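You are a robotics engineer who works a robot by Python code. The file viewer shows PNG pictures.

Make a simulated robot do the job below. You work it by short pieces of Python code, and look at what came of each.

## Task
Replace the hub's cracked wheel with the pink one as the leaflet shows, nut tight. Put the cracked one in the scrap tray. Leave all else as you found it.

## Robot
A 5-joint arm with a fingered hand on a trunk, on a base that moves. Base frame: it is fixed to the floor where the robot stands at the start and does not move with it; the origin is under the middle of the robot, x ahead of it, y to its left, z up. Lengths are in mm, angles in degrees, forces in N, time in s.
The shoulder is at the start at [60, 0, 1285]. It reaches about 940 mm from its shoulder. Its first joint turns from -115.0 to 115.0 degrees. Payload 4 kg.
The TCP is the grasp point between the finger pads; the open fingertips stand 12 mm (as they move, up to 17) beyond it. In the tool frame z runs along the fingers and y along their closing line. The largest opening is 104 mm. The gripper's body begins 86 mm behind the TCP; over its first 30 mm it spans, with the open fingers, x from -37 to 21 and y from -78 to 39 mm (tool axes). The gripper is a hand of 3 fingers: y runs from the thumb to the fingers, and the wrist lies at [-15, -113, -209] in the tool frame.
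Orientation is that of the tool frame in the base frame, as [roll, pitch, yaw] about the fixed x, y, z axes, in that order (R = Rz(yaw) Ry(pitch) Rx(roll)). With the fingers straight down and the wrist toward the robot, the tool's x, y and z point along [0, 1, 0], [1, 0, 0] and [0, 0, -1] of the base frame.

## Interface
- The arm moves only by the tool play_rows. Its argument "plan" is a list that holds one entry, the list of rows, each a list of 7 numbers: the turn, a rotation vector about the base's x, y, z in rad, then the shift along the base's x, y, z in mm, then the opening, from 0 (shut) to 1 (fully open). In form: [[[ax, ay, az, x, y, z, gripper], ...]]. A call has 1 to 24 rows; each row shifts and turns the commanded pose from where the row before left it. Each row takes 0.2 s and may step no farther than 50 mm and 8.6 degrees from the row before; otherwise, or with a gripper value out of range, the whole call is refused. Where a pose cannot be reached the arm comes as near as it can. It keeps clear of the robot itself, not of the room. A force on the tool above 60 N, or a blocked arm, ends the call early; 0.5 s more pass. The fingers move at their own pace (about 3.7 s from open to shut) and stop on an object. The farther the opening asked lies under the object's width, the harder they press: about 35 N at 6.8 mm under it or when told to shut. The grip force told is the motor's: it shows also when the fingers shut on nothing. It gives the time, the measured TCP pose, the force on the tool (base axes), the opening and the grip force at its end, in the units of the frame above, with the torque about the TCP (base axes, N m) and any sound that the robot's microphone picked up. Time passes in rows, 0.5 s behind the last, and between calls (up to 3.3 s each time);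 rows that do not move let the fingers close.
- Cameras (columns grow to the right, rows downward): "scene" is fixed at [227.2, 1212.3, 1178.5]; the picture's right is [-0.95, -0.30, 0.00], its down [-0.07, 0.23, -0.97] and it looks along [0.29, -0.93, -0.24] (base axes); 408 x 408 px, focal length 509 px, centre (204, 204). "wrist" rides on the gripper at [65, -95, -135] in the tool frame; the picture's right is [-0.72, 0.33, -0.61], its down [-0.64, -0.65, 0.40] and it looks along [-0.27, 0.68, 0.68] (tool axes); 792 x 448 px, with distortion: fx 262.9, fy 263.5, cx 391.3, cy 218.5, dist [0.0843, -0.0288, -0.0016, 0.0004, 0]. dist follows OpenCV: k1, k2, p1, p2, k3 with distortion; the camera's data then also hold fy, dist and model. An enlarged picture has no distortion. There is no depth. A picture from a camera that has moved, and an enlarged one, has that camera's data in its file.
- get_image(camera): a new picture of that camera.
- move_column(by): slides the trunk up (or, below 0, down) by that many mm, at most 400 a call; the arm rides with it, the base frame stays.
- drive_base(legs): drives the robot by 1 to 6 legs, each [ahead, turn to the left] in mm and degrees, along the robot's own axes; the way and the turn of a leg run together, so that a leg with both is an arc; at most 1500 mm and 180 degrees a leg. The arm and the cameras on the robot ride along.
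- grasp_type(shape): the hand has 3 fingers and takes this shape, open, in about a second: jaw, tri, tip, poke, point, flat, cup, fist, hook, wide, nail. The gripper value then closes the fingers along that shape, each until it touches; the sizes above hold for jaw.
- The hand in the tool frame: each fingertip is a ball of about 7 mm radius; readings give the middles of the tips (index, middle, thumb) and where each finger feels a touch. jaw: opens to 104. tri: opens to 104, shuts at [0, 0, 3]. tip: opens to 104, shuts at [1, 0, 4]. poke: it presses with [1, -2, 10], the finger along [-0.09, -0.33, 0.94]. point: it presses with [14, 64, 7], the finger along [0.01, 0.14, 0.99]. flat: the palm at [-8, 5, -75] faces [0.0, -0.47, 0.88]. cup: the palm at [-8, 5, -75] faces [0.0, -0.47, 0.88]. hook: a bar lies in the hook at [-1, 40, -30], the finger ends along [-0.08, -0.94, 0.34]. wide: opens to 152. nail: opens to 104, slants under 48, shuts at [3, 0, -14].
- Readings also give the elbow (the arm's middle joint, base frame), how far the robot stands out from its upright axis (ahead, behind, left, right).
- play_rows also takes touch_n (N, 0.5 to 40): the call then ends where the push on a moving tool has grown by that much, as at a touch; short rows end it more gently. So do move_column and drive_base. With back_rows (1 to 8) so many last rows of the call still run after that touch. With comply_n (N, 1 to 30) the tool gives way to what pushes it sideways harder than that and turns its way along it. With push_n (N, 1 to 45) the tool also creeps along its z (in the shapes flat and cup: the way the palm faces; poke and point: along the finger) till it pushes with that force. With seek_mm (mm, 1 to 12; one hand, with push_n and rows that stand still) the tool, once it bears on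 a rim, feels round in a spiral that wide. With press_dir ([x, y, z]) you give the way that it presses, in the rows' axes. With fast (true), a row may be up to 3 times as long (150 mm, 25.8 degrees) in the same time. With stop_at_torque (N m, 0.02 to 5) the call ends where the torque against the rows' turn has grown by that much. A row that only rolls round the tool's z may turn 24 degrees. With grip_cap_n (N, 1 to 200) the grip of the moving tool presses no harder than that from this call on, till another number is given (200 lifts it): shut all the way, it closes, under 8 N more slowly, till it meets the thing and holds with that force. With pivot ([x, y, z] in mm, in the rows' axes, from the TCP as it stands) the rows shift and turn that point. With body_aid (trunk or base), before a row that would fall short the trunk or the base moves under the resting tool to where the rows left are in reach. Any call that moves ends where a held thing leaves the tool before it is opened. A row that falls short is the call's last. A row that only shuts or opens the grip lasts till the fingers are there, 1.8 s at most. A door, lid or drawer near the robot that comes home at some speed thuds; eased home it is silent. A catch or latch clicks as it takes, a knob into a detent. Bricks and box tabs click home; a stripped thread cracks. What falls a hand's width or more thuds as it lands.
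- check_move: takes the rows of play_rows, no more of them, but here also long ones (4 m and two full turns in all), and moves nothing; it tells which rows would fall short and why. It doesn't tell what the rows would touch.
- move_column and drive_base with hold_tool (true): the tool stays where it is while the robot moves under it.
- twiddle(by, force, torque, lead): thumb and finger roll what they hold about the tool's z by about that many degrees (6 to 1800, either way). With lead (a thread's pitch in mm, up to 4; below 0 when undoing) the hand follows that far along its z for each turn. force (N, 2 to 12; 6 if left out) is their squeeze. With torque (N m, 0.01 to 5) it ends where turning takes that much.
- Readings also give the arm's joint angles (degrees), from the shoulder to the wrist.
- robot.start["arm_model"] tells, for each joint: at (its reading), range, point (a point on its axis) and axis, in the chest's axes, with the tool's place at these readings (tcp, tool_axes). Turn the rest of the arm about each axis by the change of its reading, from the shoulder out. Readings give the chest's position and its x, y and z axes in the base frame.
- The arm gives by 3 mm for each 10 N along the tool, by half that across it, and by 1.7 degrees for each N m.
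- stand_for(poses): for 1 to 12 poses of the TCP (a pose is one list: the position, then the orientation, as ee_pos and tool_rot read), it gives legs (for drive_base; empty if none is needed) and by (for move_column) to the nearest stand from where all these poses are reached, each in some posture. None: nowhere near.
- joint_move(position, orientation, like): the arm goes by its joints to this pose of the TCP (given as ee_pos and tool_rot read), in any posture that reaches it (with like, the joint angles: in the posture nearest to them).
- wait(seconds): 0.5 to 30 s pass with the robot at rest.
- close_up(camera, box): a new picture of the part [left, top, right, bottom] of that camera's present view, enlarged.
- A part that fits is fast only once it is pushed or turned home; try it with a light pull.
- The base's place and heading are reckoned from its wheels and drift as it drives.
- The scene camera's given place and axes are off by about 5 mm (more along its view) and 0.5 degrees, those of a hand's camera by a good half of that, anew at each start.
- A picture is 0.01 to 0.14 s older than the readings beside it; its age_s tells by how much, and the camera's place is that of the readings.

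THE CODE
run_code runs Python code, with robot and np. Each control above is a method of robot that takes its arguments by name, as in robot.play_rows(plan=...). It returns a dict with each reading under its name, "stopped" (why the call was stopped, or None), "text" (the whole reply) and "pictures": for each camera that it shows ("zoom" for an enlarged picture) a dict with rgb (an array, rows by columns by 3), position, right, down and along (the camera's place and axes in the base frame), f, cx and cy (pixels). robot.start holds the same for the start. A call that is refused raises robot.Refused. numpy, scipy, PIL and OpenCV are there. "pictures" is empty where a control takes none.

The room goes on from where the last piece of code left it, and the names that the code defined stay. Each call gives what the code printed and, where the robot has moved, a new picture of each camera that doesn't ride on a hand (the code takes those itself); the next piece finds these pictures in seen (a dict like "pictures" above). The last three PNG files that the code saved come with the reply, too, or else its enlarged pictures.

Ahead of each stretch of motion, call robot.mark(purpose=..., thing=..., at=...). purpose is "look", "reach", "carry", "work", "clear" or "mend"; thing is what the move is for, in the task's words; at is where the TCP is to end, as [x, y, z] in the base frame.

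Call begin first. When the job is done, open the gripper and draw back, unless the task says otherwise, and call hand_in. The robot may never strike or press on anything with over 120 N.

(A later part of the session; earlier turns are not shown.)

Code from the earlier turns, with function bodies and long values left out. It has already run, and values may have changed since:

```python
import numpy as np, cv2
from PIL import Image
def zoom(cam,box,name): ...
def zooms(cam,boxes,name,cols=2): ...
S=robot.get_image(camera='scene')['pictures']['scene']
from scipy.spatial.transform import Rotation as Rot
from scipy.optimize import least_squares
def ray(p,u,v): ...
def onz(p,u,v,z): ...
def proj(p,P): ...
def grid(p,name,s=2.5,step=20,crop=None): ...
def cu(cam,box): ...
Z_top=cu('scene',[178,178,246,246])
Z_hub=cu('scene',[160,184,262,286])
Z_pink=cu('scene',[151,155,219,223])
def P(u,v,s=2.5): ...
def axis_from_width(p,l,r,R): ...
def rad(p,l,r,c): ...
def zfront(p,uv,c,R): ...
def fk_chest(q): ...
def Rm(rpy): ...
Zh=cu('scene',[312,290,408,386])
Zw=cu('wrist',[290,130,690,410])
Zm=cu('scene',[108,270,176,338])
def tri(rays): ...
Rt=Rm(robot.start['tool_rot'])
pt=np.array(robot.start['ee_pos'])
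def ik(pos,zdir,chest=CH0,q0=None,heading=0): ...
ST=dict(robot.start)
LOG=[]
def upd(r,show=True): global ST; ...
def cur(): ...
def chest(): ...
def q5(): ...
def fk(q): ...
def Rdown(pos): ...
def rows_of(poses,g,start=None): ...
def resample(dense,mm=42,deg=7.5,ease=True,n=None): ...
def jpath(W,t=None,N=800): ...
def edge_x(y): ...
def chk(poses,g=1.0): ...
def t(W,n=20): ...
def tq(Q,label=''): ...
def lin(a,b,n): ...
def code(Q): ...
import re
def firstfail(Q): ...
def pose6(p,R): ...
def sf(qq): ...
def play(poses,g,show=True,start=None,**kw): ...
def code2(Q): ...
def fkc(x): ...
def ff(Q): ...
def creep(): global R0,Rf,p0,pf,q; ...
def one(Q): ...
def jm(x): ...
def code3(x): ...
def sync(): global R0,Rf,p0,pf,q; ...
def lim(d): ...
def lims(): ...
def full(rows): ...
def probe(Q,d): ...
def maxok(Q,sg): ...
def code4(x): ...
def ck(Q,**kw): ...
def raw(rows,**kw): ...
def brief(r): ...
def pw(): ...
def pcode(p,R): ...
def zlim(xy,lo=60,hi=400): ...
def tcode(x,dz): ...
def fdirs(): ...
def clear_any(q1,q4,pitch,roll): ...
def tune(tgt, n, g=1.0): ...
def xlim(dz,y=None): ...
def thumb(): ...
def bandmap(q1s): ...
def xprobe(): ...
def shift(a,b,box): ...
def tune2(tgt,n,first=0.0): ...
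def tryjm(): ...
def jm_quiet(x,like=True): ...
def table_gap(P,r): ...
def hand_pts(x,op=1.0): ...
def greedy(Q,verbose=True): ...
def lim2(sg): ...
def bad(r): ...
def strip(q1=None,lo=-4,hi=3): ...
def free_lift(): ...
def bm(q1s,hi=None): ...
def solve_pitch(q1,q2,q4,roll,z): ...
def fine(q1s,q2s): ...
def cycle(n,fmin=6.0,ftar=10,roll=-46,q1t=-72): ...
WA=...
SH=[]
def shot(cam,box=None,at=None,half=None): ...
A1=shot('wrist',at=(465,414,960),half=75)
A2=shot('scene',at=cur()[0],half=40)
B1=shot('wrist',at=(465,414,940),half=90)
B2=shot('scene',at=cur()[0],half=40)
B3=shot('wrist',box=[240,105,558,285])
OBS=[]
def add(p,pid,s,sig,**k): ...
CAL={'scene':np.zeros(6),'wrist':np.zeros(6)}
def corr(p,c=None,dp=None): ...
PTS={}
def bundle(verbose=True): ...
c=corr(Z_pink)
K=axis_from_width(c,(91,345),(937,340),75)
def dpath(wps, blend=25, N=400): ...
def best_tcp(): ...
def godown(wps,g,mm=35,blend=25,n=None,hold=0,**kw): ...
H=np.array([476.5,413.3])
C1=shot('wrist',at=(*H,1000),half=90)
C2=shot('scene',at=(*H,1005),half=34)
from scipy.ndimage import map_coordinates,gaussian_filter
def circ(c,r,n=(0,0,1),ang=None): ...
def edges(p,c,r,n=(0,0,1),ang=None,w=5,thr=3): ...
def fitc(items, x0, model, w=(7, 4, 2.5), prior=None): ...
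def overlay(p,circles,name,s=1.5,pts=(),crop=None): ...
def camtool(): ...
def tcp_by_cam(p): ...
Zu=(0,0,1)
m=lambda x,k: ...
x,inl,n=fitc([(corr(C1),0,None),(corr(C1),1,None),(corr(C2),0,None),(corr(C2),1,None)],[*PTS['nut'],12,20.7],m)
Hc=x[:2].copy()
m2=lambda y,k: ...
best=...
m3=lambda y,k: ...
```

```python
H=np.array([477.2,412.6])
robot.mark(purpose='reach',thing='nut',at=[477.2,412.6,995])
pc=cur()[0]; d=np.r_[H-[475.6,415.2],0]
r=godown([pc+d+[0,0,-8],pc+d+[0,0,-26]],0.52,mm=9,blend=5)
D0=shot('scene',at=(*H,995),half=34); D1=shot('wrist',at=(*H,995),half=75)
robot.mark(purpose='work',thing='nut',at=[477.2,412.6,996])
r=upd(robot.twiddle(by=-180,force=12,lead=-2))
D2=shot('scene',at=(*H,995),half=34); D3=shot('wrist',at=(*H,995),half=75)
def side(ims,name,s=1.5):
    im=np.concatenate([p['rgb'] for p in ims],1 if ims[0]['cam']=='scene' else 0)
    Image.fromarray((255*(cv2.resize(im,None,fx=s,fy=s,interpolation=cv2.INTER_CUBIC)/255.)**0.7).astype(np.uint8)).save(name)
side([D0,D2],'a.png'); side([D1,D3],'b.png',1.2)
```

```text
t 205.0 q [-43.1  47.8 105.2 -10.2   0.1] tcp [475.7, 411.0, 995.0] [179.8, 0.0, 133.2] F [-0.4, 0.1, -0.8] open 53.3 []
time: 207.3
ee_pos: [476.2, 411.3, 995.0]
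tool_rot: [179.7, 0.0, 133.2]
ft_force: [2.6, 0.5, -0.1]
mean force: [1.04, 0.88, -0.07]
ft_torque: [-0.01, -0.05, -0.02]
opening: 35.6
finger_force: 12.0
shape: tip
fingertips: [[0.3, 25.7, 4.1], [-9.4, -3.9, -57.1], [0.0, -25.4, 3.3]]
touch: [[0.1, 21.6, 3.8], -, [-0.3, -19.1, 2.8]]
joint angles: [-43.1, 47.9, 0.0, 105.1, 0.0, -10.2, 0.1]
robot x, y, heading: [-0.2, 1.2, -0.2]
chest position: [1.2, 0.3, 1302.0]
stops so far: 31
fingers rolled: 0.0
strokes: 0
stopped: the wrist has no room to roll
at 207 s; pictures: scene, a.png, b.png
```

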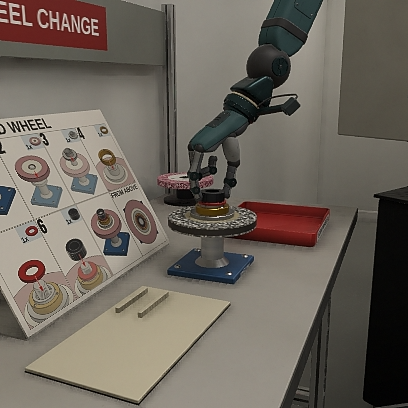

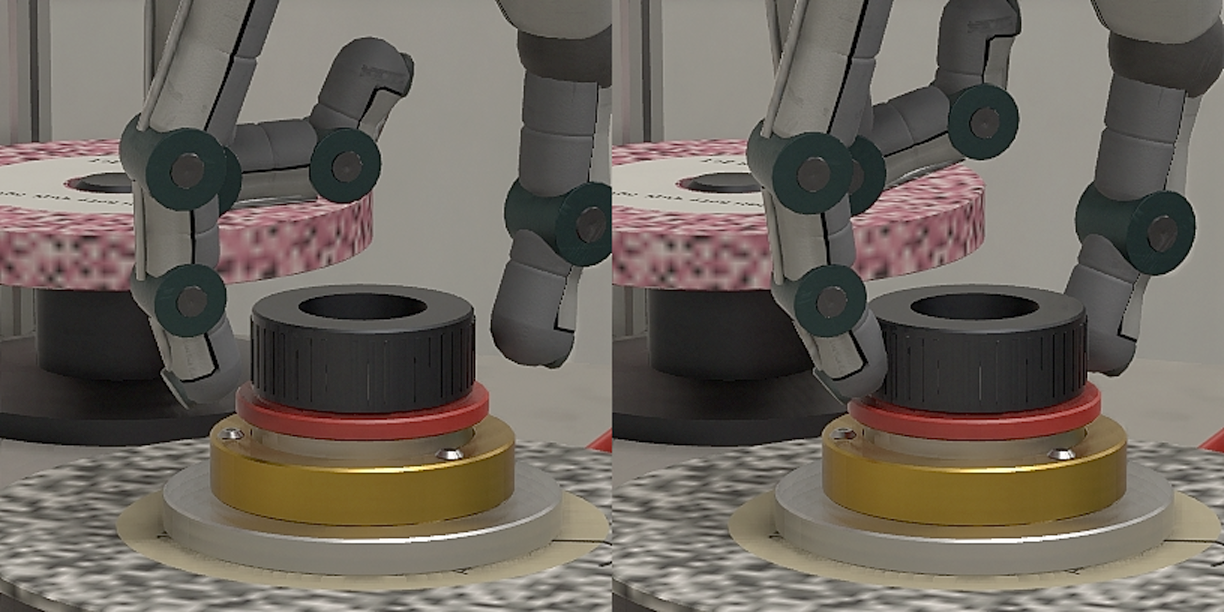

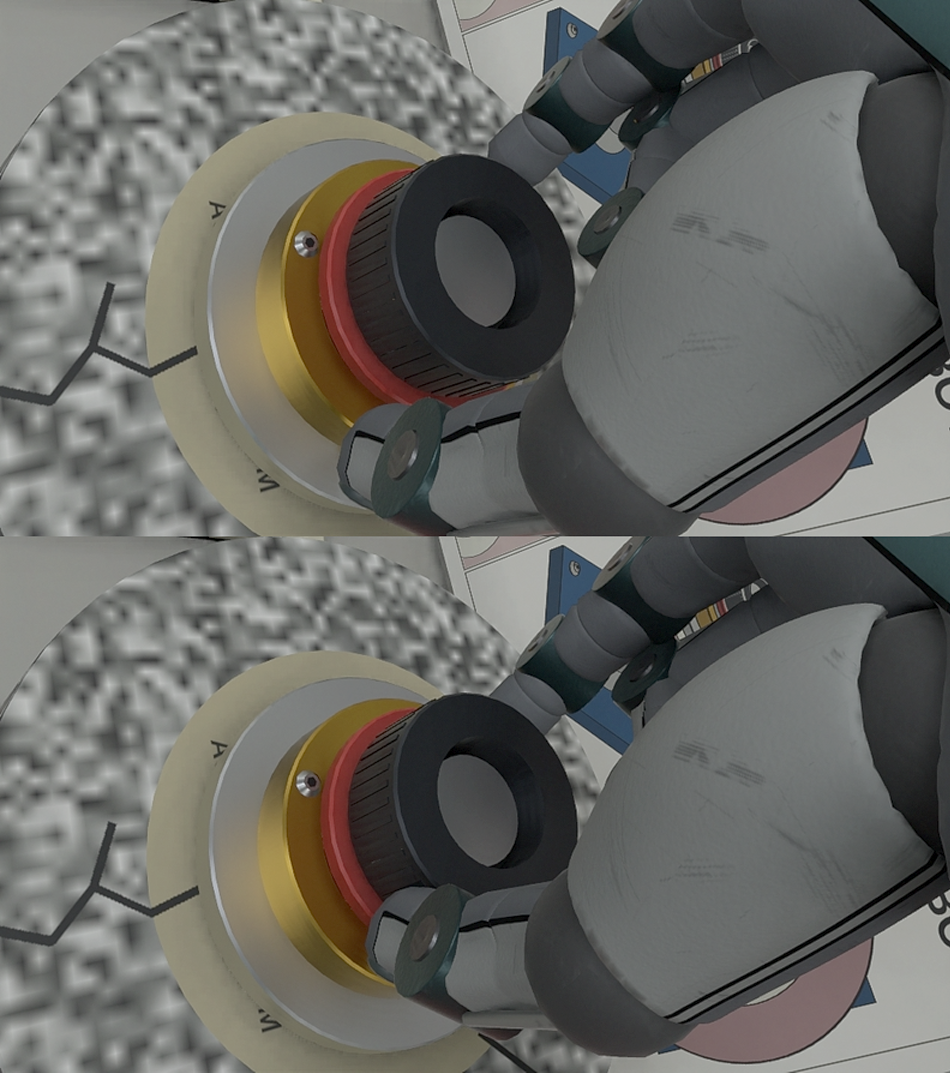

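```python
def ik_y(center,ydir,c=(0,0,3.6),x0=None):
    ydir=np.array(ydir,float)/np.linalg.norm(ydir); c=np.array(c,float)
    def f(x):
        p,R=fk(x); return np.r_[p+R@c-center,200*(R[:,1]-ydir)]
    s=least_squares(f,q5() if x0 is None else x0); assert np.linalg.norm(s.fun)<0.5,s.fun
    return s.x
AZ0=np.degrees(np.arctan2(*Rdown([*H,0])[[1,0],1]))
def npose(psi,z,xy=None):
    a=np.radians(AZ0+psi); x=ik_y(np.r_[H if xy is None else xy,z],[np.cos(a),np.sin(a),0],x0=[-43,48,105,-10,-psi*1.3]); return fk(x),x
for psi in (-45,-40,-30,0,30,40,45):
    (p,R),x=npose(psi,991.4); print(psi,x,p,'tilt %.0f'%np.degrees(np.arccos(-R[2,2])),'cam',p+R@[65,-95,-135])
def nut_z(z0):
    p=shot('scene',at=(*H,995),half=34); c=corr(p)
    m=lambda x,k:((H[0]+0.2,H[1]-0.1,x[0]),(12.17,20.73)[k],Zu)
    b=max([fitc([(c,0,None)],[z0+d],m,w=(3,2.5)) for d in np.arange(-1.5,1.6,0.5)],key=lambda t:t[1]*t[2]); return round(float(b[0][0]),2),round(b[1],2),p
NZ0=nut_z(999.3); print(NZ0[:2])
poses=[npose(a,991.5)[0] for a in np.linspace(0,20,9)]
print(chk(poses,0))
r=play([poses[0]]+poses+[poses[-1]]*2,0.0,grip_cap_n=30,stop_at_torque=0.7)
z=nut_z(999.4); print(z[:2]); side([NZ0[2],z[2]],'a.png'); side([D3,shot('wrist',at=(*H,995),half=75)],'b.png',1.2)
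```

```text
-45 [-40.86  52.99 116.69 -44.51  57.92] [477.13 410.11 994.  ] tilt 44 cam [ 380.78  366.34 1136.38]
-40 [-41.    50.5  114.87 -34.91  50.  ] [477.32 410.5  994.32] tilt 36 cam [ 383.96  379.22 1141.9 ]
-30 [-41.4   48.46 111.08 -22.56  36.17] [477.53 411.19 994.69] tilt 24 cam [ 383.91  394.34 1144.44]
0 [-43.28  47.82 104.94  -9.76  -0.  ] [477.2 412.6 995. ] tilt 0 cam [ 363.49  394.79 1130.  ]
30 [-45.68  47.73 108.62 -19.12 -35.46] [475.84 413.01 994.71] tilt 23 cam [ 340.36  354.51 1093.18]
40 [-46.52  48.57 112.36 -29.61 -48.54] [475.19 412.84 994.38] tilt 34 cam [ 335.26  333.67 1069.37]
45 [-46.95  49.85 114.62 -37.72 -55.78] [474.82 412.67 994.1 ] tilt 42 cam [ 333.89  321.86 1052.13]
(999.35, 0.92)
every row is in reach
fingertips at the last pose, as now bent (base frame): [[490.0, 435.0, 991.0], [470.0, 412.0, 1052.0], [466.0, 390.0, 992.0]]
time: 210.0
ee_pos: [477.9, 410.9, 995.0]
tool_rot: [-179.6, 14.1, 152.7]
ft_force: [-1.5, 0.7, 0.9]
mean force: [-1.14, 1.02, 0.31]
ft_torque: [-0.06, 0.11, -0.39]
opening: 30.6
finger_force: 30.6
shape: tip
fingertips: [[-0.4, 26.1, 3.9], [-9.3, -1.3, -58.8], [5.7, -23.3, 2.8]]
touch: [[0.3, 21.0, 3.6], -, [3.5, -18.4, 2.3]]
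joint angles: [-44.4, 47.8, 0.0, 105.6, 0.0, -12.2, -22.8]
joints allow a turn about the tool's z of: [0.0, 0.0]
robot x, y, heading: [-0.2, 1.2, -0.2]
chest position: [0.9, 0.4, 1302.0]
stops so far: 31

(999.38, 0.89)
at 210 s; pictures: scene, a.png, b.png
```

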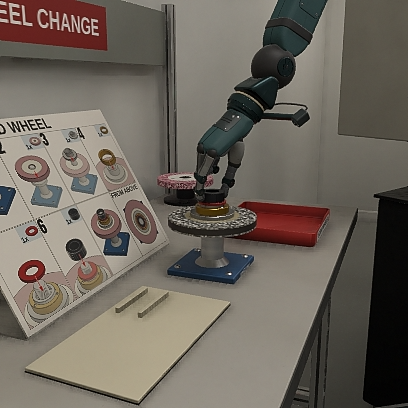

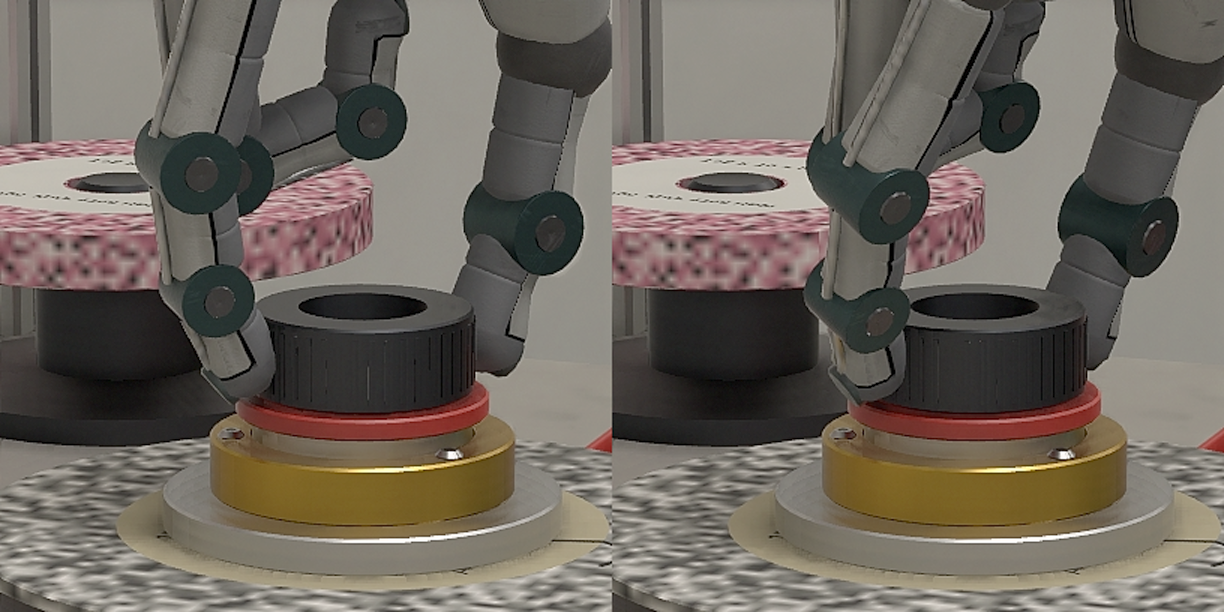

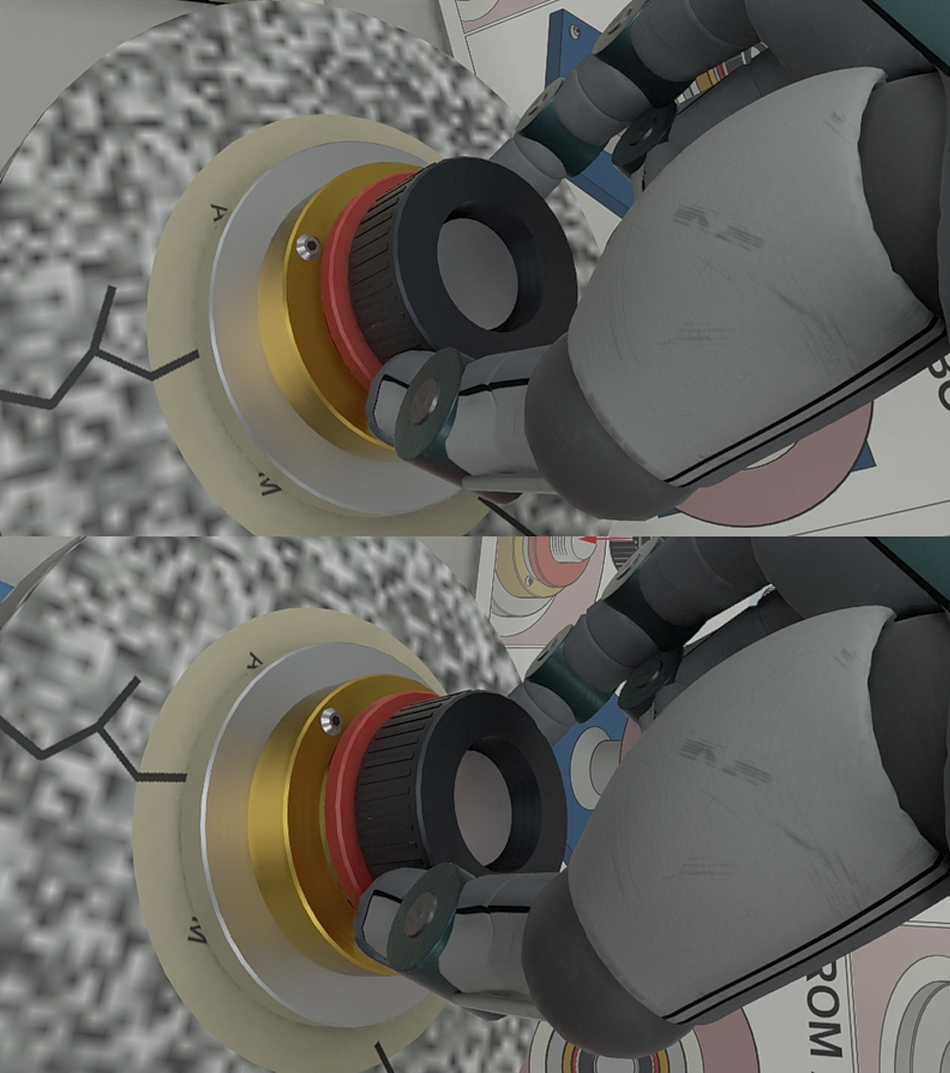

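```python
st=npose(20,991.5)[0]
poses=[npose(a,991.5)[0] for a in np.linspace(20,42,10)[1:]]
r=play(poses+[poses[-1]]*3,0.0,start=st,stop_at_torque=0.45)
z=nut_z(999.4); print(z[:2]); side([NZ0[2],z[2]],'a.png'); side([shot('wrist',at=(*H,995),half=75)],'b.png',1.2)
```

```text
time: 212.4
ee_pos: [476.3, 412.9, 994.2]
tool_rot: [180.0, 36.8, 175.2]
ft_force: [2.1, 2.5, 0.2]
mean force: [1.03, 2.58, 0.14]
ft_torque: [0.16, 0.07, 0.03]
opening: 29.8
finger_force: 30.4
shape: tip
fingertips: [[1.0, 22.8, 4.0], [-9.3, -1.3, -58.8], [-4.0, -24.2, 2.7]]
touch: [[-0.6, 19.5, 3.4], -, [-3.8, -20.7, 2.3]]
joint angles: [-46.6, 49.1, 0.0, 112.9, 0.0, -32.3, -51.2]
joints allow a turn about the tool's z of: [0.0, 0.0]
robot x, y, heading: [-0.2, 1.2, -0.2]
chest position: [1.3, 0.6, 1302.1]
stops so far: 31

(999.37, 0.55)
at 212 s; pictures: scene, a.png, b.png
```

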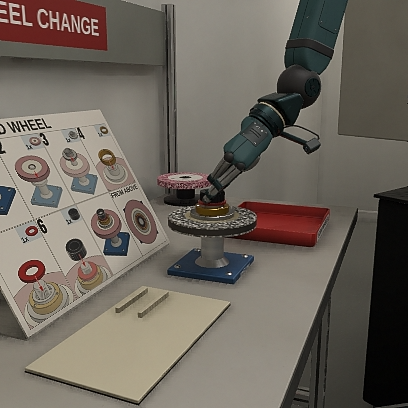

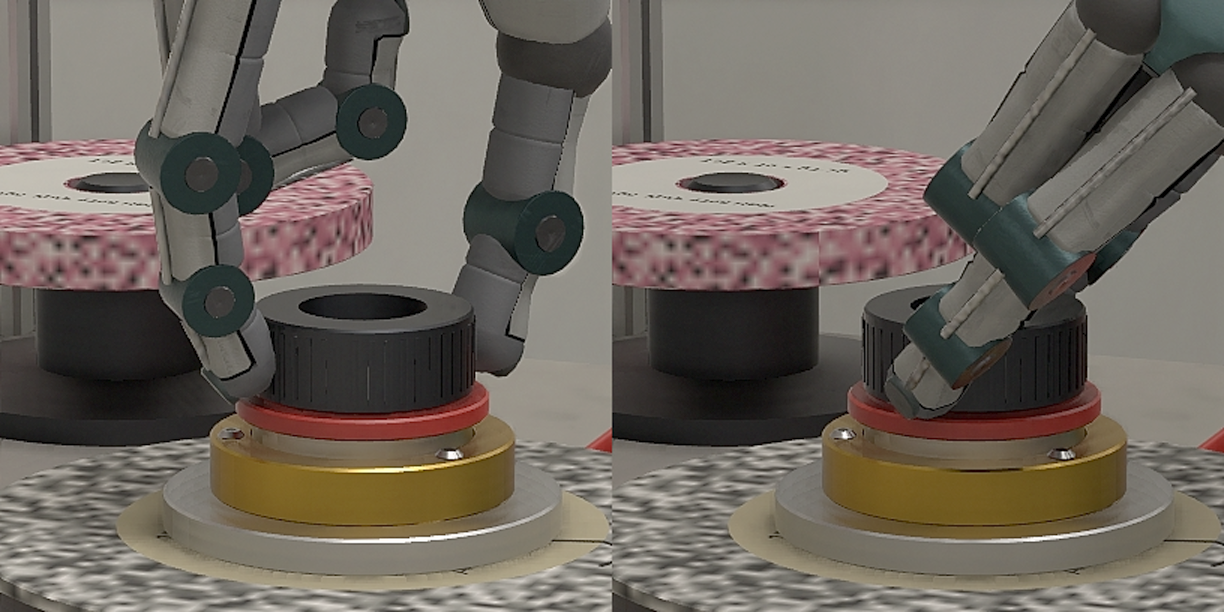

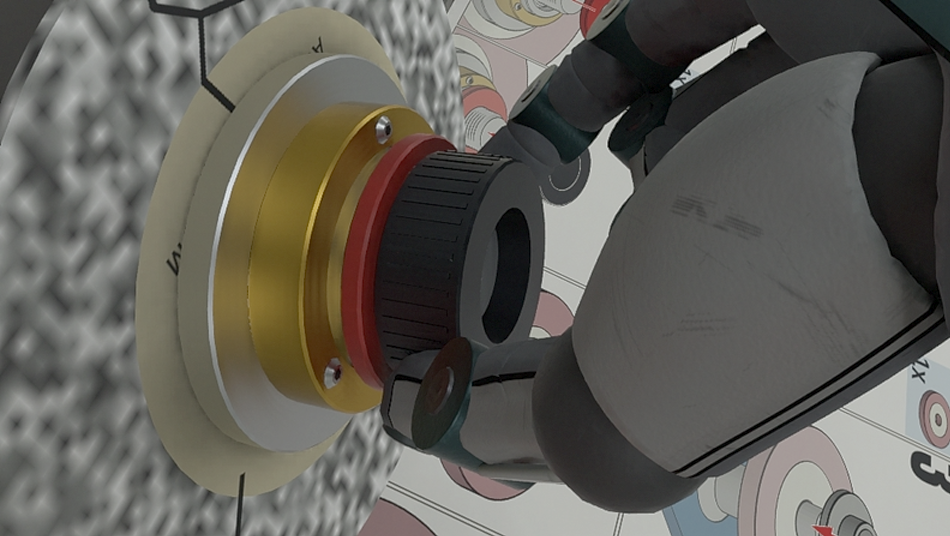

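```python
st=npose(42,991.5)[0]
IDX=np.array([0.2,48.0,3.0])
def orbit_pose(ang,R,z):
    a=np.radians(AZ0+ang); tip=np.array([H[0]+R*np.cos(a),H[1]+R*np.sin(a),z]); p=tip.copy()
    for _ in range(4): p=tip-Rdown(p)@IDX
    return p,Rdown(p)
dense=[npose(a,991.5+(42-a)/42)[0] for a in np.linspace(42,0,85)]
poses=[st,st,st]+resample(dense,deg=8)
e=orbit_pose(0,33,992.5); n=len(poses)
for i in range(6,n):
    w_=((i-5)/(n-6))**1.5; poses[i]=(poses[i][0]+w_*(e[0]-dense[-1][0]),poses[i][1])
poses.append(e)
robot.mark(purpose='work',thing='nut',at=[float(v) for v in e[0]])
r=play(poses,0.8,show=False,start=st); brief(r); print(ST['fingertips'],e[0])
z=nut_z(999.6); print(z[:2]); side([z[2]],'a.png')
```

```text
t 216.3 q [-43.1  46.7 107.7 -11.    0. ] tcp [468.1, 402.3, 995.6] [-179.7, 0.0, 133.2] F [0.2, 0.3, 0.6] open 80.1 []
[[-0.7, 48.4, 4.1], [-9.4, -4.3, -47.1], [0.2, -50.0, 2.8]] [466.4  402.19 995.5 ]
(999.52, 0.91)
at 216 s; pictures: scene, a.png
```

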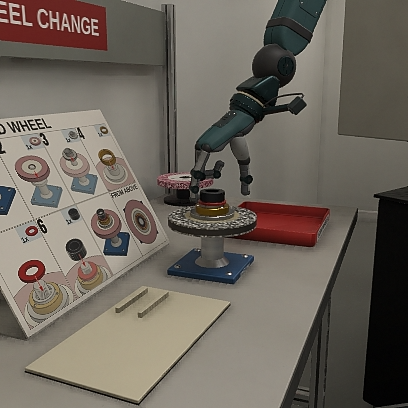

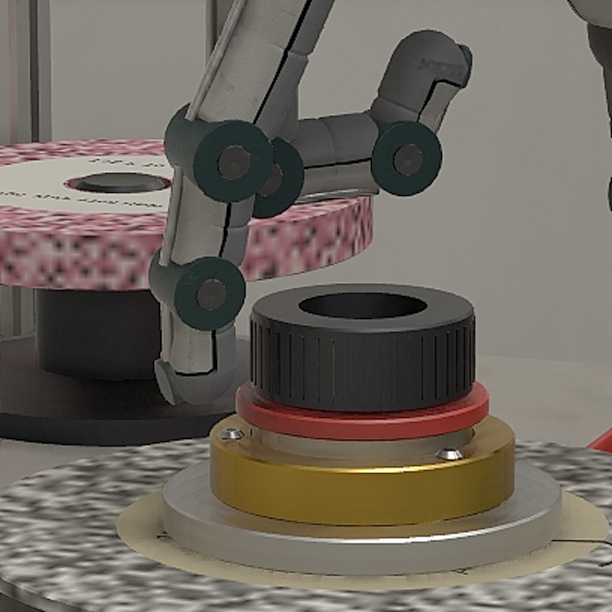

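```python
CMD=e
def playc(poses,g,**kw):
    global CMD
    r=play(poses,g,show=False,start=CMD,**kw)
    CMD=cur() if bad(r) or 'push_n' in kw or 'comply_n' in kw else poses[-1]
    return r
CMD=(e[0]+[0.8,0,0],e[1])
IDX=np.array([-0.3,48.3,3.6])
r=playc([orbit_pose(a,R,992.7) for a,R in [(0,29),(12,26.5)]+[(a,26.3) for a in np.linspace(30,180,9)]],0.8); brief(r); print(ST.get('touch'),ST['ft_torque'])
z1=nut_z(1000.3); print(z1[:2])
r=playc([orbit_pose(a,26.3,993.2) for a in np.linspace(198,360,10)],0.8); brief(r); print(ST.get('touch'),ST['ft_torque'])
z2=nut_z(z1[0]+1); print(z2[:2]); side([z1[2],z2[2]],'a.png')
```

```text
t 219.0 q [-43.3  41.7 120.2 -18.8  -0.3] tcp [422.0, 362.6, 995.2] [-179.7, 0.3, 133.5] F [-1.9, 0.2, 0.4] open 79.8 []
[[-1.5, 53.6, 0.5], None, None] [0.02, 0.0, 0.11]
(999.53, 0.93)
t 221.6 q [-43.2  45.9 109.3 -11.7   0. ] tcp [459.9, 397.4, 995.7] [-179.5, 0.0, 133.4] F [1.3, 0.2, -0.1] open 80.3 []
[[-0.5, 42.3, 2.0], None, None] [-0.02, 0.03, 0.0]
(999.65, 0.9)
at 222 s; pictures: scene, a.png
```

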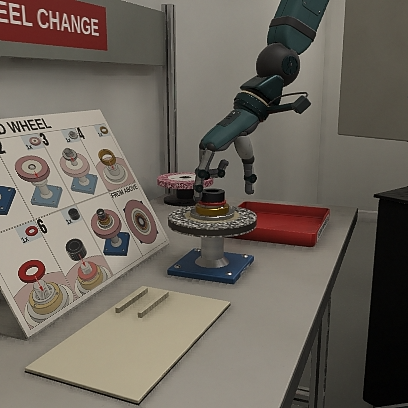

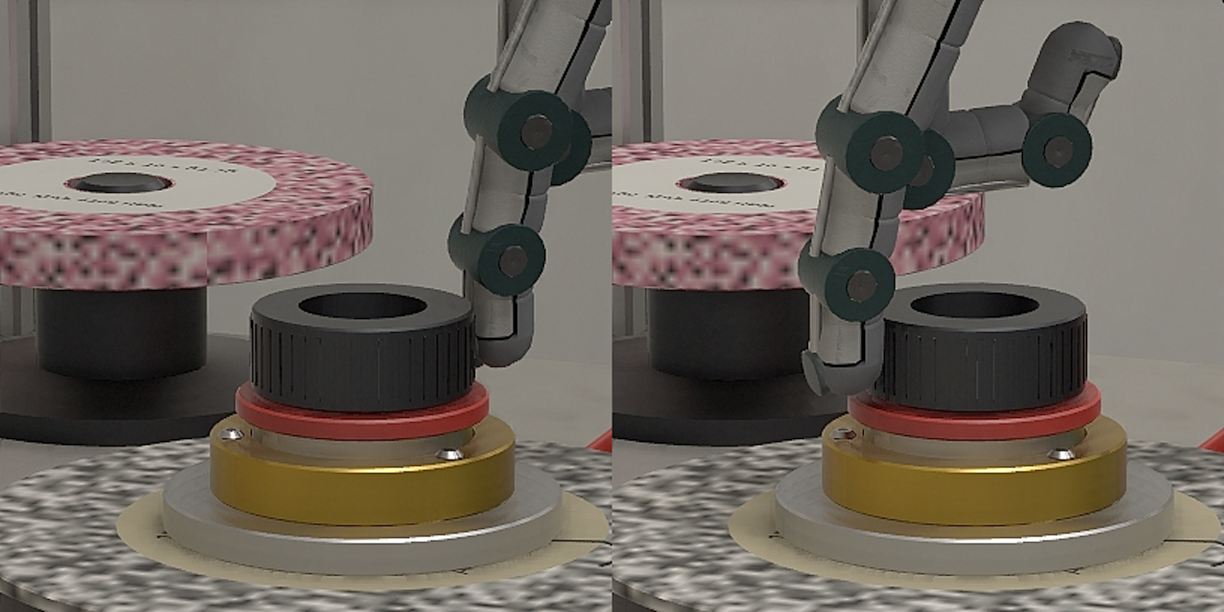

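```python
def nut_z(z0,span=1.5):
    p=shot('scene',at=(*H,997),half=34); c=corr(p)
    m=lambda x,k:((H[0]+0.2,H[1]-0.1,x[0]),(12.17,20.73)[k],Zu)
    b=max([fitc([(c,0,None)],[z0+d],m,w=(3,2.5)) for d in np.arange(-span,span+.1,0.5)],key=lambda t:t[1]*t[2]); return round(float(b[0][0]),2),round(b[1],2),p
r=playc([orbit_pose(a,23.3,993.4) for a in np.linspace(8,270,15)],0.8); brief(r); print(ST.get('touch'),ST['ft_torque'],ST['fingertips'][0])
z1=nut_z(1001); print(z1[:2])
r=playc([orbit_pose(a,23.3,993.6) for a in np.linspace(288,450,10)],0.8); brief(r); print(ST.get('touch'),ST['ft_torque'],ST['fingertips'][0])
z2=nut_z(z1[0]+1); print(z2[:2]); side([z1[2],z2[2]],'a.png')
```

```text
t 225.1 q [-40.9  43.5 115.  -15.1  -0.1] tcp [457.2, 362.5, 996.1] [-179.5, 0.0, 130.9] F [0.4, -2.0, -0.6] open 81.7 []
[[4.6, 54.0, -4.2], None, None] [-0.04, 0.0, -0.14] [-0.9, 53.4, 2.9]
(1000.37, 0.9)
t 227.6 q [-45.6  43.7 114.5 -15.    0. ] tcp [426.7, 397.3, 996.7] [-179.8, 0.0, 135.8] F [-0.5, 2.1, 1.1] open 80.2 []
[[-4.0, 45.8, 3.4], None, None] [0.04, 0.01, 0.14] [1.1, 43.9, 4.7]
(1001.03, 0.78)
at 228 s; pictures: scene, a.png
```

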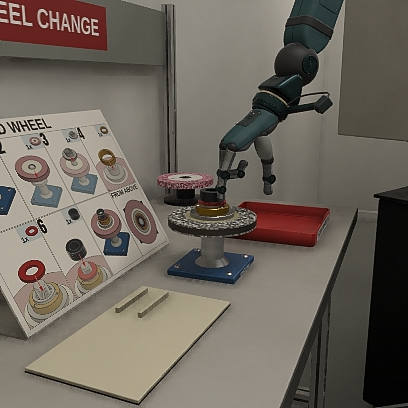

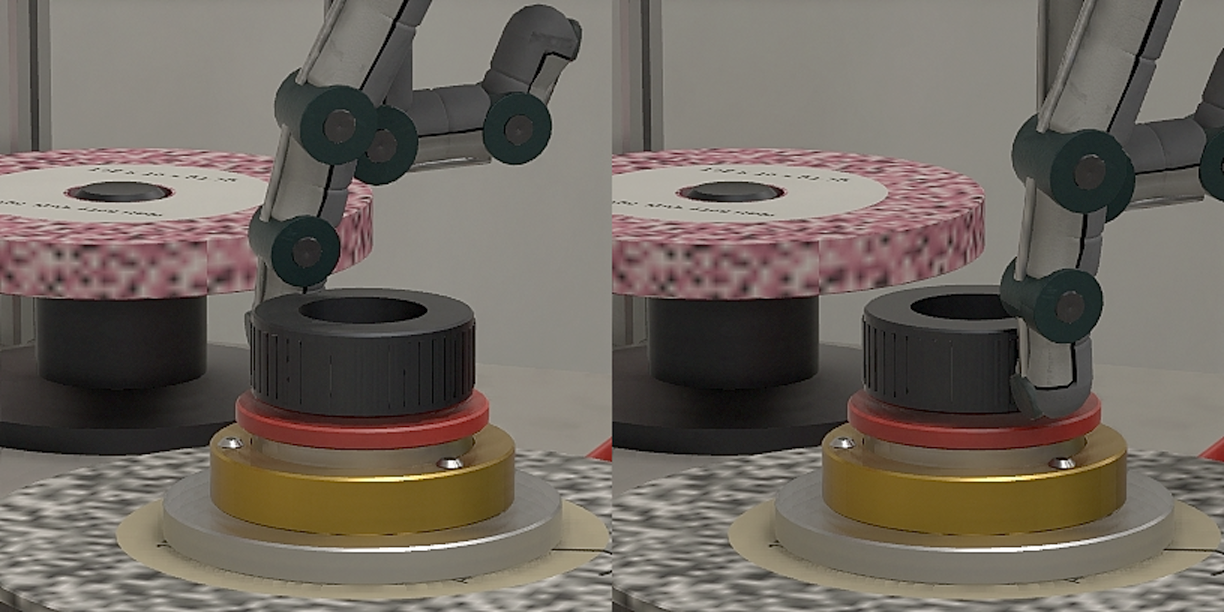

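```python
ANG=90; NZ=z2[0]
def orbit(deg,R,g=0.8,step=20,rise=1.8):
    global ANG,NZ
    n=int(np.ceil(abs(deg)/step)); a=np.linspace(0,deg,n+1)[1:]
    r=playc([orbit_pose(ANG+x,R,max(992.5,NZ-7.3+rise*x/360)) for x in a],g); ANG+=deg
    z=nut_z(NZ+rise*deg/360,span=2); print('t',ST['time'],'F',ST['ft_force'],'tip',ST['fingertips'][0],'touch',ST.get('touch'),r['stopped'],'| nut',z[:2],'rise %.2f'%(z[0]-NZ)); NZ=z[0]; return z[2]
a=orbit(360,20.5); b=orbit(360,20.5) if NZ<1003.4 else a
side([a,b],'a.png')
```

```text
t 231.7 F [-1.4, 2.6, 1.8] tip [0.9, 42.9, 5.0] touch [[-3.5, 42.6, 4.0], None, None] None | nut (1002.36, 0.79) rise 1.33
t 235.8 F [-2.5, 5.0, 1.5] tip [0.9, 44.2, 5.0] touch [[-4.7, 44.0, 6.6], None, None] None | nut (1003.72, 0.72) rise 1.36
at 236 s; pictures: scene, a.png
```

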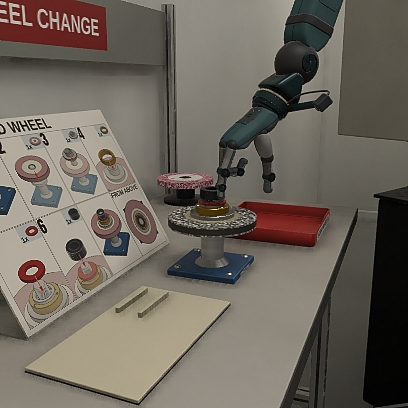

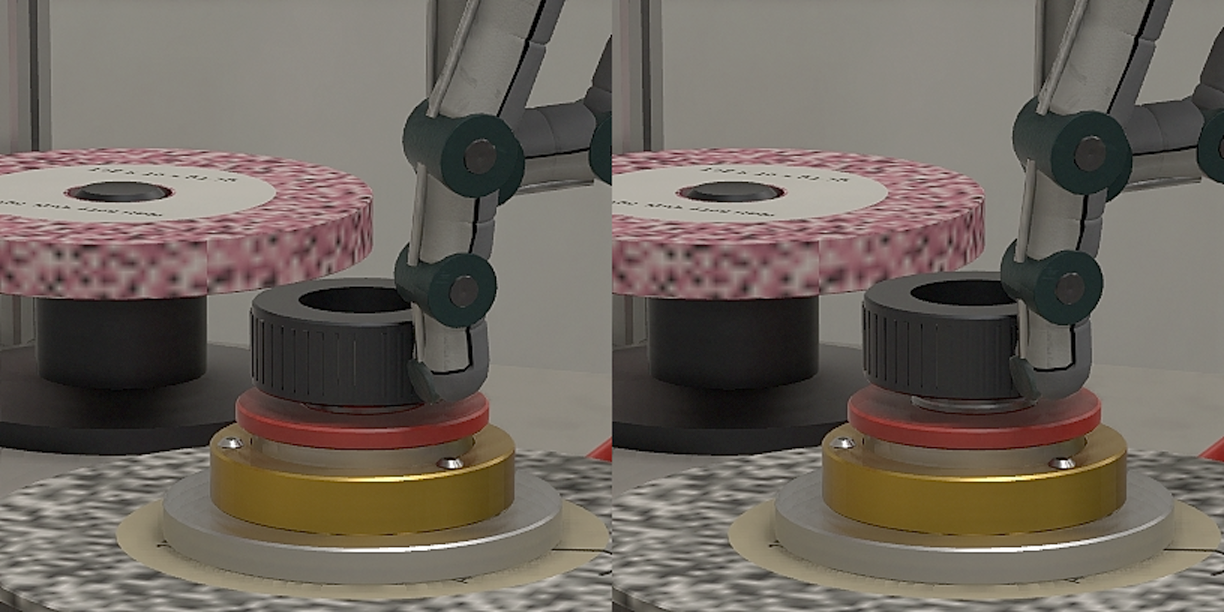

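```python
def nut_xyz(z0):
    ps=shot('scene',at=(*H,1000),half=34); pw_=shot('wrist',at=(*H,z0-4),half=60)
    m=lambda x,k:((x[0],x[1],x[2]),(12.17,20.73)[k],(x[3],x[4],1))
    b=fitc([(corr(ps),0,None),(corr(ps),1,np.arange(200,380,3))],[H[0]+.2,H[1]-.1,z0,0,0],m,prior=lambda y:np.array([(y[1]-H[1]+.1)*5]))
    return b,ps,pw_
ims=[]
for deg,R in ((360,22),(180,23),(180,23)):
    z0=NZ; orbit(deg,R,rise=1.3); b,ps,pw_=nut_xyz(NZ); print('   ',b[0]-[H[0]+.2,H[1]-.1,0,0,0],b[1],ST.get('sound'))
    if abs(b[0][0]-H[0]-.2)>0.4 or abs(b[0][3])>0.02 or 'touch:' not in LOG[-1]['text']: break
side([ps],'a.png',2); side([pw_],'b.png',1.2)
```

```text
t 239.9 F [-1.5, 1.9, 0.6] tip [1.1, 43.4, 5.3] touch [[-5.1, 44.4, 2.5], None, None] None | nut (1004.86, 0.8) rise 1.14
    [  -0.37   -0.01 1004.9     0.     -0.  ] 0.8441558441558441 None
t 242.2 F [1.6, -2.8, -0.8] tip [-1.0, 53.9, 2.0] touch [[4.7, 52.3, -3.9], None, None] None | nut (1005.58, 0.9) rise 0.72
    [  -0.31   -0.02 1005.58    0.     -0.  ] 0.9608938547486033 None
t 244.5 F [-1.5, 1.8, -0.3] tip [-0.1, 44.9, 4.2] touch [[-4.7, 46.7, 3.9], None, None] None | nut (1006.01, 0.84) rise 0.43
    [  -0.39    0.   1006.05    0.     -0.  ] 0.8897058823529411 None
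at 244 s; pictures: scene, a.png, b.png
```

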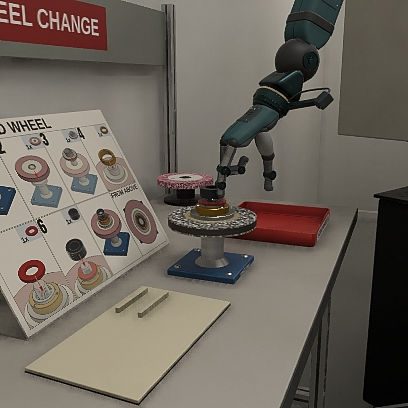

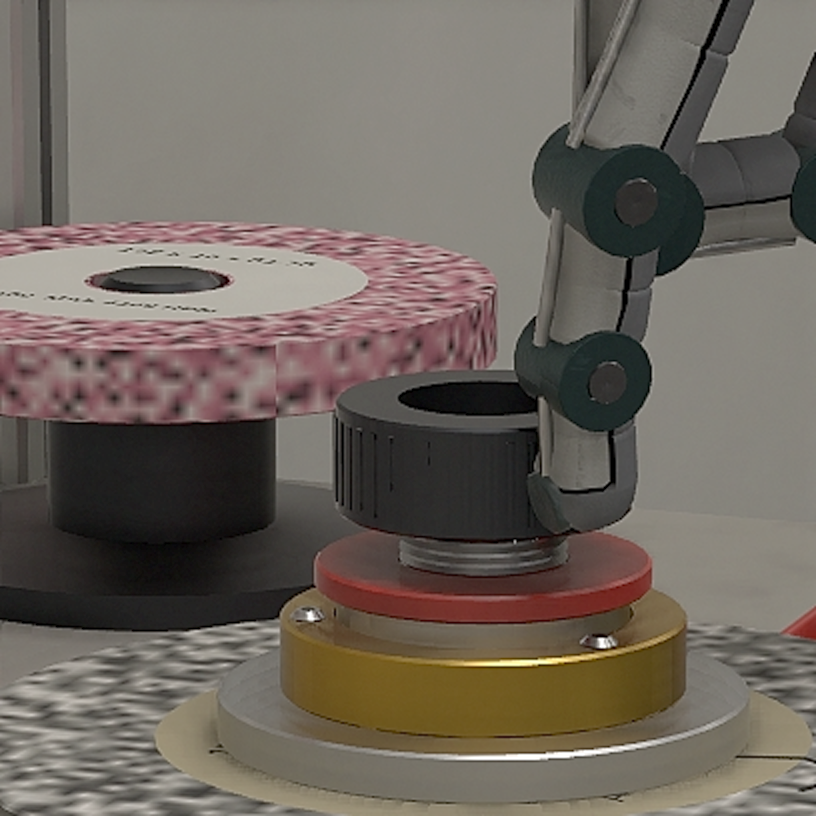

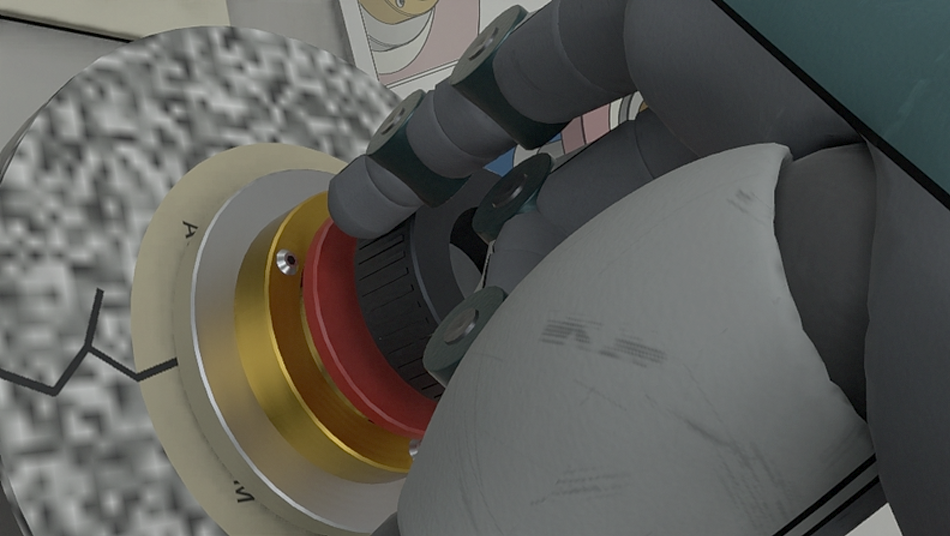

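```python
for deg in (150,120):
    orbit(deg,23,rise=1.3); b,ps,pw_=nut_xyz(NZ); print('   ',b[0]-[H[0]+.2,H[1]-.1,0,0,0],b[1])
    if abs(b[0][0]-H[0]+.15)>0.5 or abs(b[0][3])>0.02 or 'touch:' not in LOG[-1]['text']: raise SystemExit('nut changed')
def arc(a0,a1,z0,z1,deg=8.2,ease=True,xy=None):
    return resample([npose(a,z,xy)[0] for a,z in zip(np.linspace(a0,a1,161),np.linspace(z0,z1,161))],deg=deg-0.7,ease=ease)
def tips_mid():
    t=np.array(ST['fingertips']); return cur()[0]+cur()[1]@((t[0]+t[2])/2)
zc=NZ-8.3
ps_=arc(0,-40,zc,zc)
d0=CMD[0]-npose(0,zc)[0][0]
ps_=[(p+d0*max(0,1-(i+1)/3),R) for i,(p,R) in enumerate(ps_)]
r=playc(ps_,np.linspace(0.75,0.48,len(ps_))); brief(r)
def undo_stroke(pull=1.5):
    global NZ
    r=playc([CMD]+arc(-40,40,zc,zc+0.33+pull)+[npose(40,zc+0.33+pull)[0]]*3,0.0,grip_cap_n=14)
    z=nut_z(NZ+0.8,span=2); print('t',ST['time'],'meanF',ST['mean force'],'T',ST['ft_torque'],'grip',ST['finger_force'],r['stopped'],'nut',z[:2],'rise %.2f'%(z[0]-NZ),'tips',tips_mid()); d=z[0]-NZ; NZ=z[0]; return d,z[2]
d,im=undo_stroke(); side([im],'a.png',2)
```

```text
t 246.6 F [-1.1, -5.9, -0.9] tip [-2.7, 48.9, 4.4] touch [[5.7, 51.8, -3.5], None, None] None | nut (1006.45, 0.91) rise 0.44
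    [  -0.3    -0.02 1006.45    0.     -0.  ] 0.9664804469273743
t 248.6 F [3.2, 1.1, -0.1] tip [0.8, 50.5, 3.1] touch [[1.7, 45.6, 0.9], None, None] None | nut (1006.71, 0.9) rise 0.26
    [  -0.28   -0.01 1006.71    0.     -0.  ] 0.9760479041916168
t 250.9 q [-41.   49.3 115.  -33.4  49.9] tcp [477.4, 412.0, 1003.7] [-179.7, -35.4, 93.1] F [-0.9, -0.2, -0.5] open 49.7 []
t 255.6 meanF [-1.27, 1.85, -2.04] T [0.03, 0.06, 0.02] grip 13.9 None nut (1008.19, 0.58) rise 1.48 tips [ 477.92  412.57 1000.75]
at 256 s; pictures: scene, a.png
```

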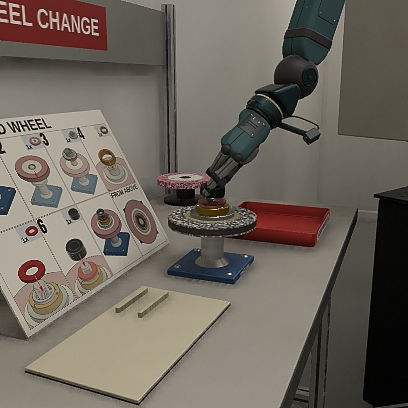

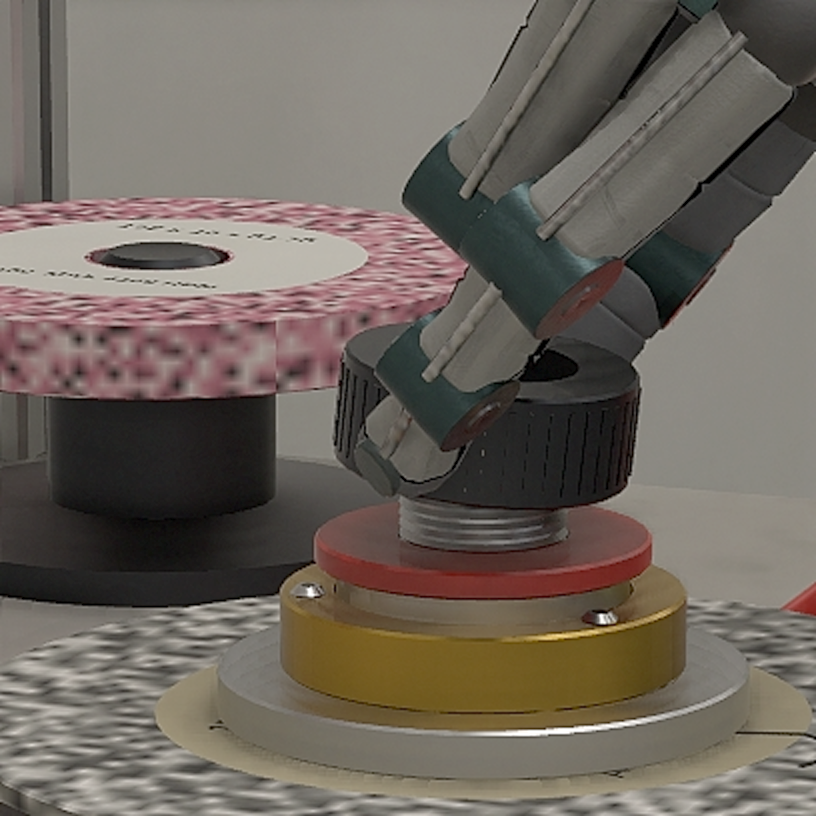

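```python
NUT_XY=np.array([437.,578.])
robot.mark(purpose='carry',thing='nut',at=[437,578,878])
z0=zc+1.83
r=playc([npose(a,z0+dz)[0] for a,dz in ((39,2),(37,5),(35,11),(33.5,20),(33.5,28))],0.0,touch_n=8); brief(r)
N1=shot('scene',at=tips_mid(),half=34); N2=shot('wrist',at=tips_mid(),half=60)
m=lambda x,k:((x[0],x[1],x[2]),(12.17,20.73)[k],(x[3],x[4],1))
t_=tips_mid()+[0,0,7.5]
b=max([fitc([(corr(N1),0,None),(corr(N1),1,None),(corr(N2),0,None),(corr(N2),1,None)],[t_[0]+dx,t_[1]+dy,t_[2],0,0],m) for dx in (-1,0,1) for dy in (-1,0,1)],key=lambda t:t[1]*t[2]); print(b,tips_mid(),ST['fingertips'])
overlay(corr(N1),[m(b[0],0),m(b[0],1)],'a.png',2); overlay(corr(N2),[m(b[0],0),m(b[0],1)],'b.png',1.3)
```

```text
t 257.4 q [-45.9  42.5 111.4 -18.4 -40.1] tcp [475.5, 412.3, 1032.4] [-180.0, 26.9, 166.9] F [0.5, -0.4, -0.8] open 35.1 []
(array([ 477.41,  412.11, 1036.79,   -0.09,    0.01]), 0.5576923076923077, 208) [ 477.32  411.06 1029.12] [[0.2, 24.2, 4.3], [-8.5, -3.8, -58.2], [-0.9, -25.8, 3.4]]
at 257 s; pictures: scene, a.png, b.png
```

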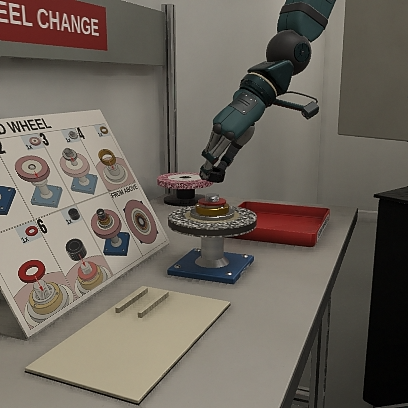

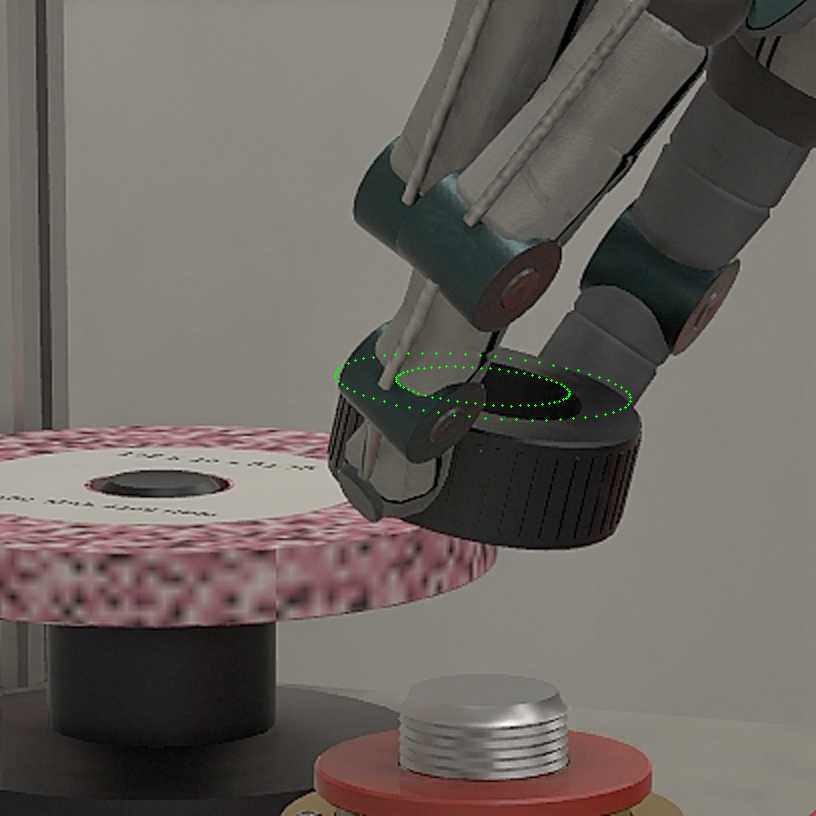

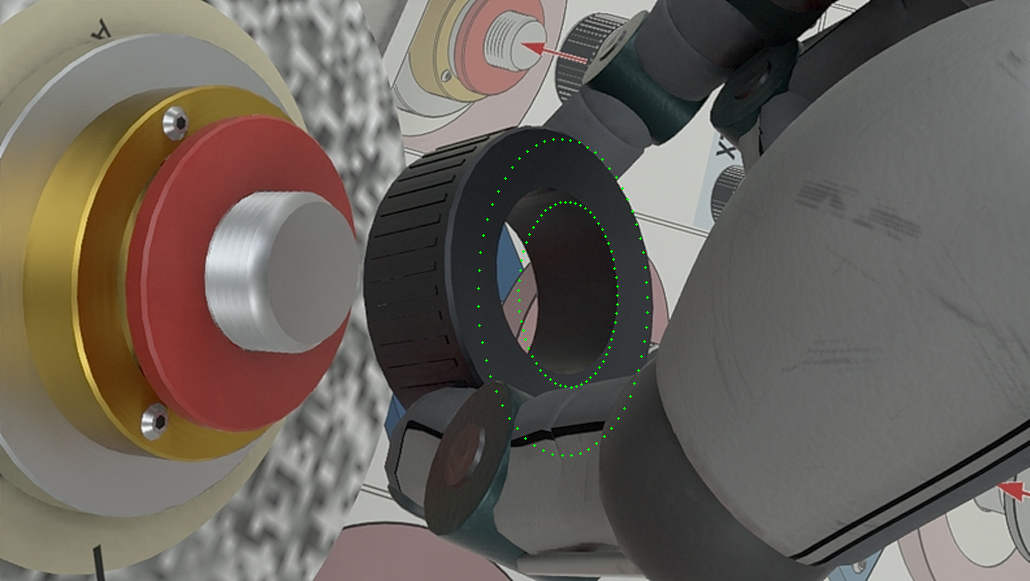

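```python
b=max([fitc([(corr(N1),0,None),(corr(N1),1,None),(corr(N2),0,None),(corr(N2),1,None)],[t_[0]+dx,t_[1]+dy,t_[2]+dz,nx,0],m,w=(10,5,2.5)) for dx in (-2,-1) for dy in (0,1) for dz in (-1,0) for nx in (-0.15,-0.22)],key=lambda t:t[1]*t[2]); print(b)
def ik_n(center,c,nt,x0=None,up=(0,0,1)):
    # put tool point c at centre, with the tool direction nt straight up
    c=np.array(c,float); nt=np.array(nt,float)/np.linalg.norm(nt); up=np.array(up,float)/np.linalg.norm(up)
    def f(x):
        p,R=fk(x); return np.r_[p+R@c-center,200*(R@nt-up)]
    s=least_squares(f,q5() if x0 is None else x0); assert np.linalg.norm(s.fun)<0.5,(center,s.fun)
    return s.x
def in_tool(p,X,n): 
    n=np.array(n,float)/np.linalg.norm(n); tc=(p['tcp']+tcp_by_cam(p))/2
    return p['R'].T@(np.array(X)-tc),p['R'].T@n
cN,nN=in_tool(N2,b[0][:3],[b[0][3],b[0][4],1]); print(cN,nN)
def carry_poses(wps,c,nt,mm=35,blend=25,deg=7.5,frac=0.6,n=None,ease=True):
    p,R=CMD; n0=R.T@[0,0,1.]; pts=dpath([p+R@c]+list(wps),blend,N=120); x=q5(); dense=[]
    for i,X in enumerate(pts):
        w_=min(1,i/(frac*len(pts))); w_=w_*w_*(3-2*w_); x=ik_n(X,c,(1-w_)*n0+w_*np.array(nt),x); dense.append(fk(x))
    return resample(dense,mm=mm,deg=deg,n=n,ease=ease)
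MAT=866.0
poses=carry_poses([(450,520,1030),(*NUT_XY,950),(*NUT_XY,MAT+16+8)],cN,nN,blend=45)
c=chk(poses,0); print(len(poses),c)
if b[1]>0.6 and 'every' in c:
    r=playc(poses,0.0); brief(r)
    r=playc(carry_poses([(*NUT_XY,MAT+16-3)],cN,nN,mm=1.6,ease=False),0.0,touch_n=2.5); brief(r); print(tips_mid(),ST.get('touch'))
    N3=shot('scene',at=tips_mid(),half=34); N4=shot('wrist',at=tips_mid(),half=70); side([N3],'a.png',2); side([N4],'b.png',1.2)
```

```text
(array([ 474.92,  412.8 , 1036.25,   -0.25,    0.07]), 0.5847457627118644, 354)
[-1.69 -0.1  -4.04] [-0.22  0.01 -0.98]
9 every row is in reach
fingertips at the last pose, as now bent (base frame): [[444.0, 601.0, 882.0], [432.0, 577.0, 944.0], [430.0, 553.0, 883.0]]
at 257 s; pictures: scene
```

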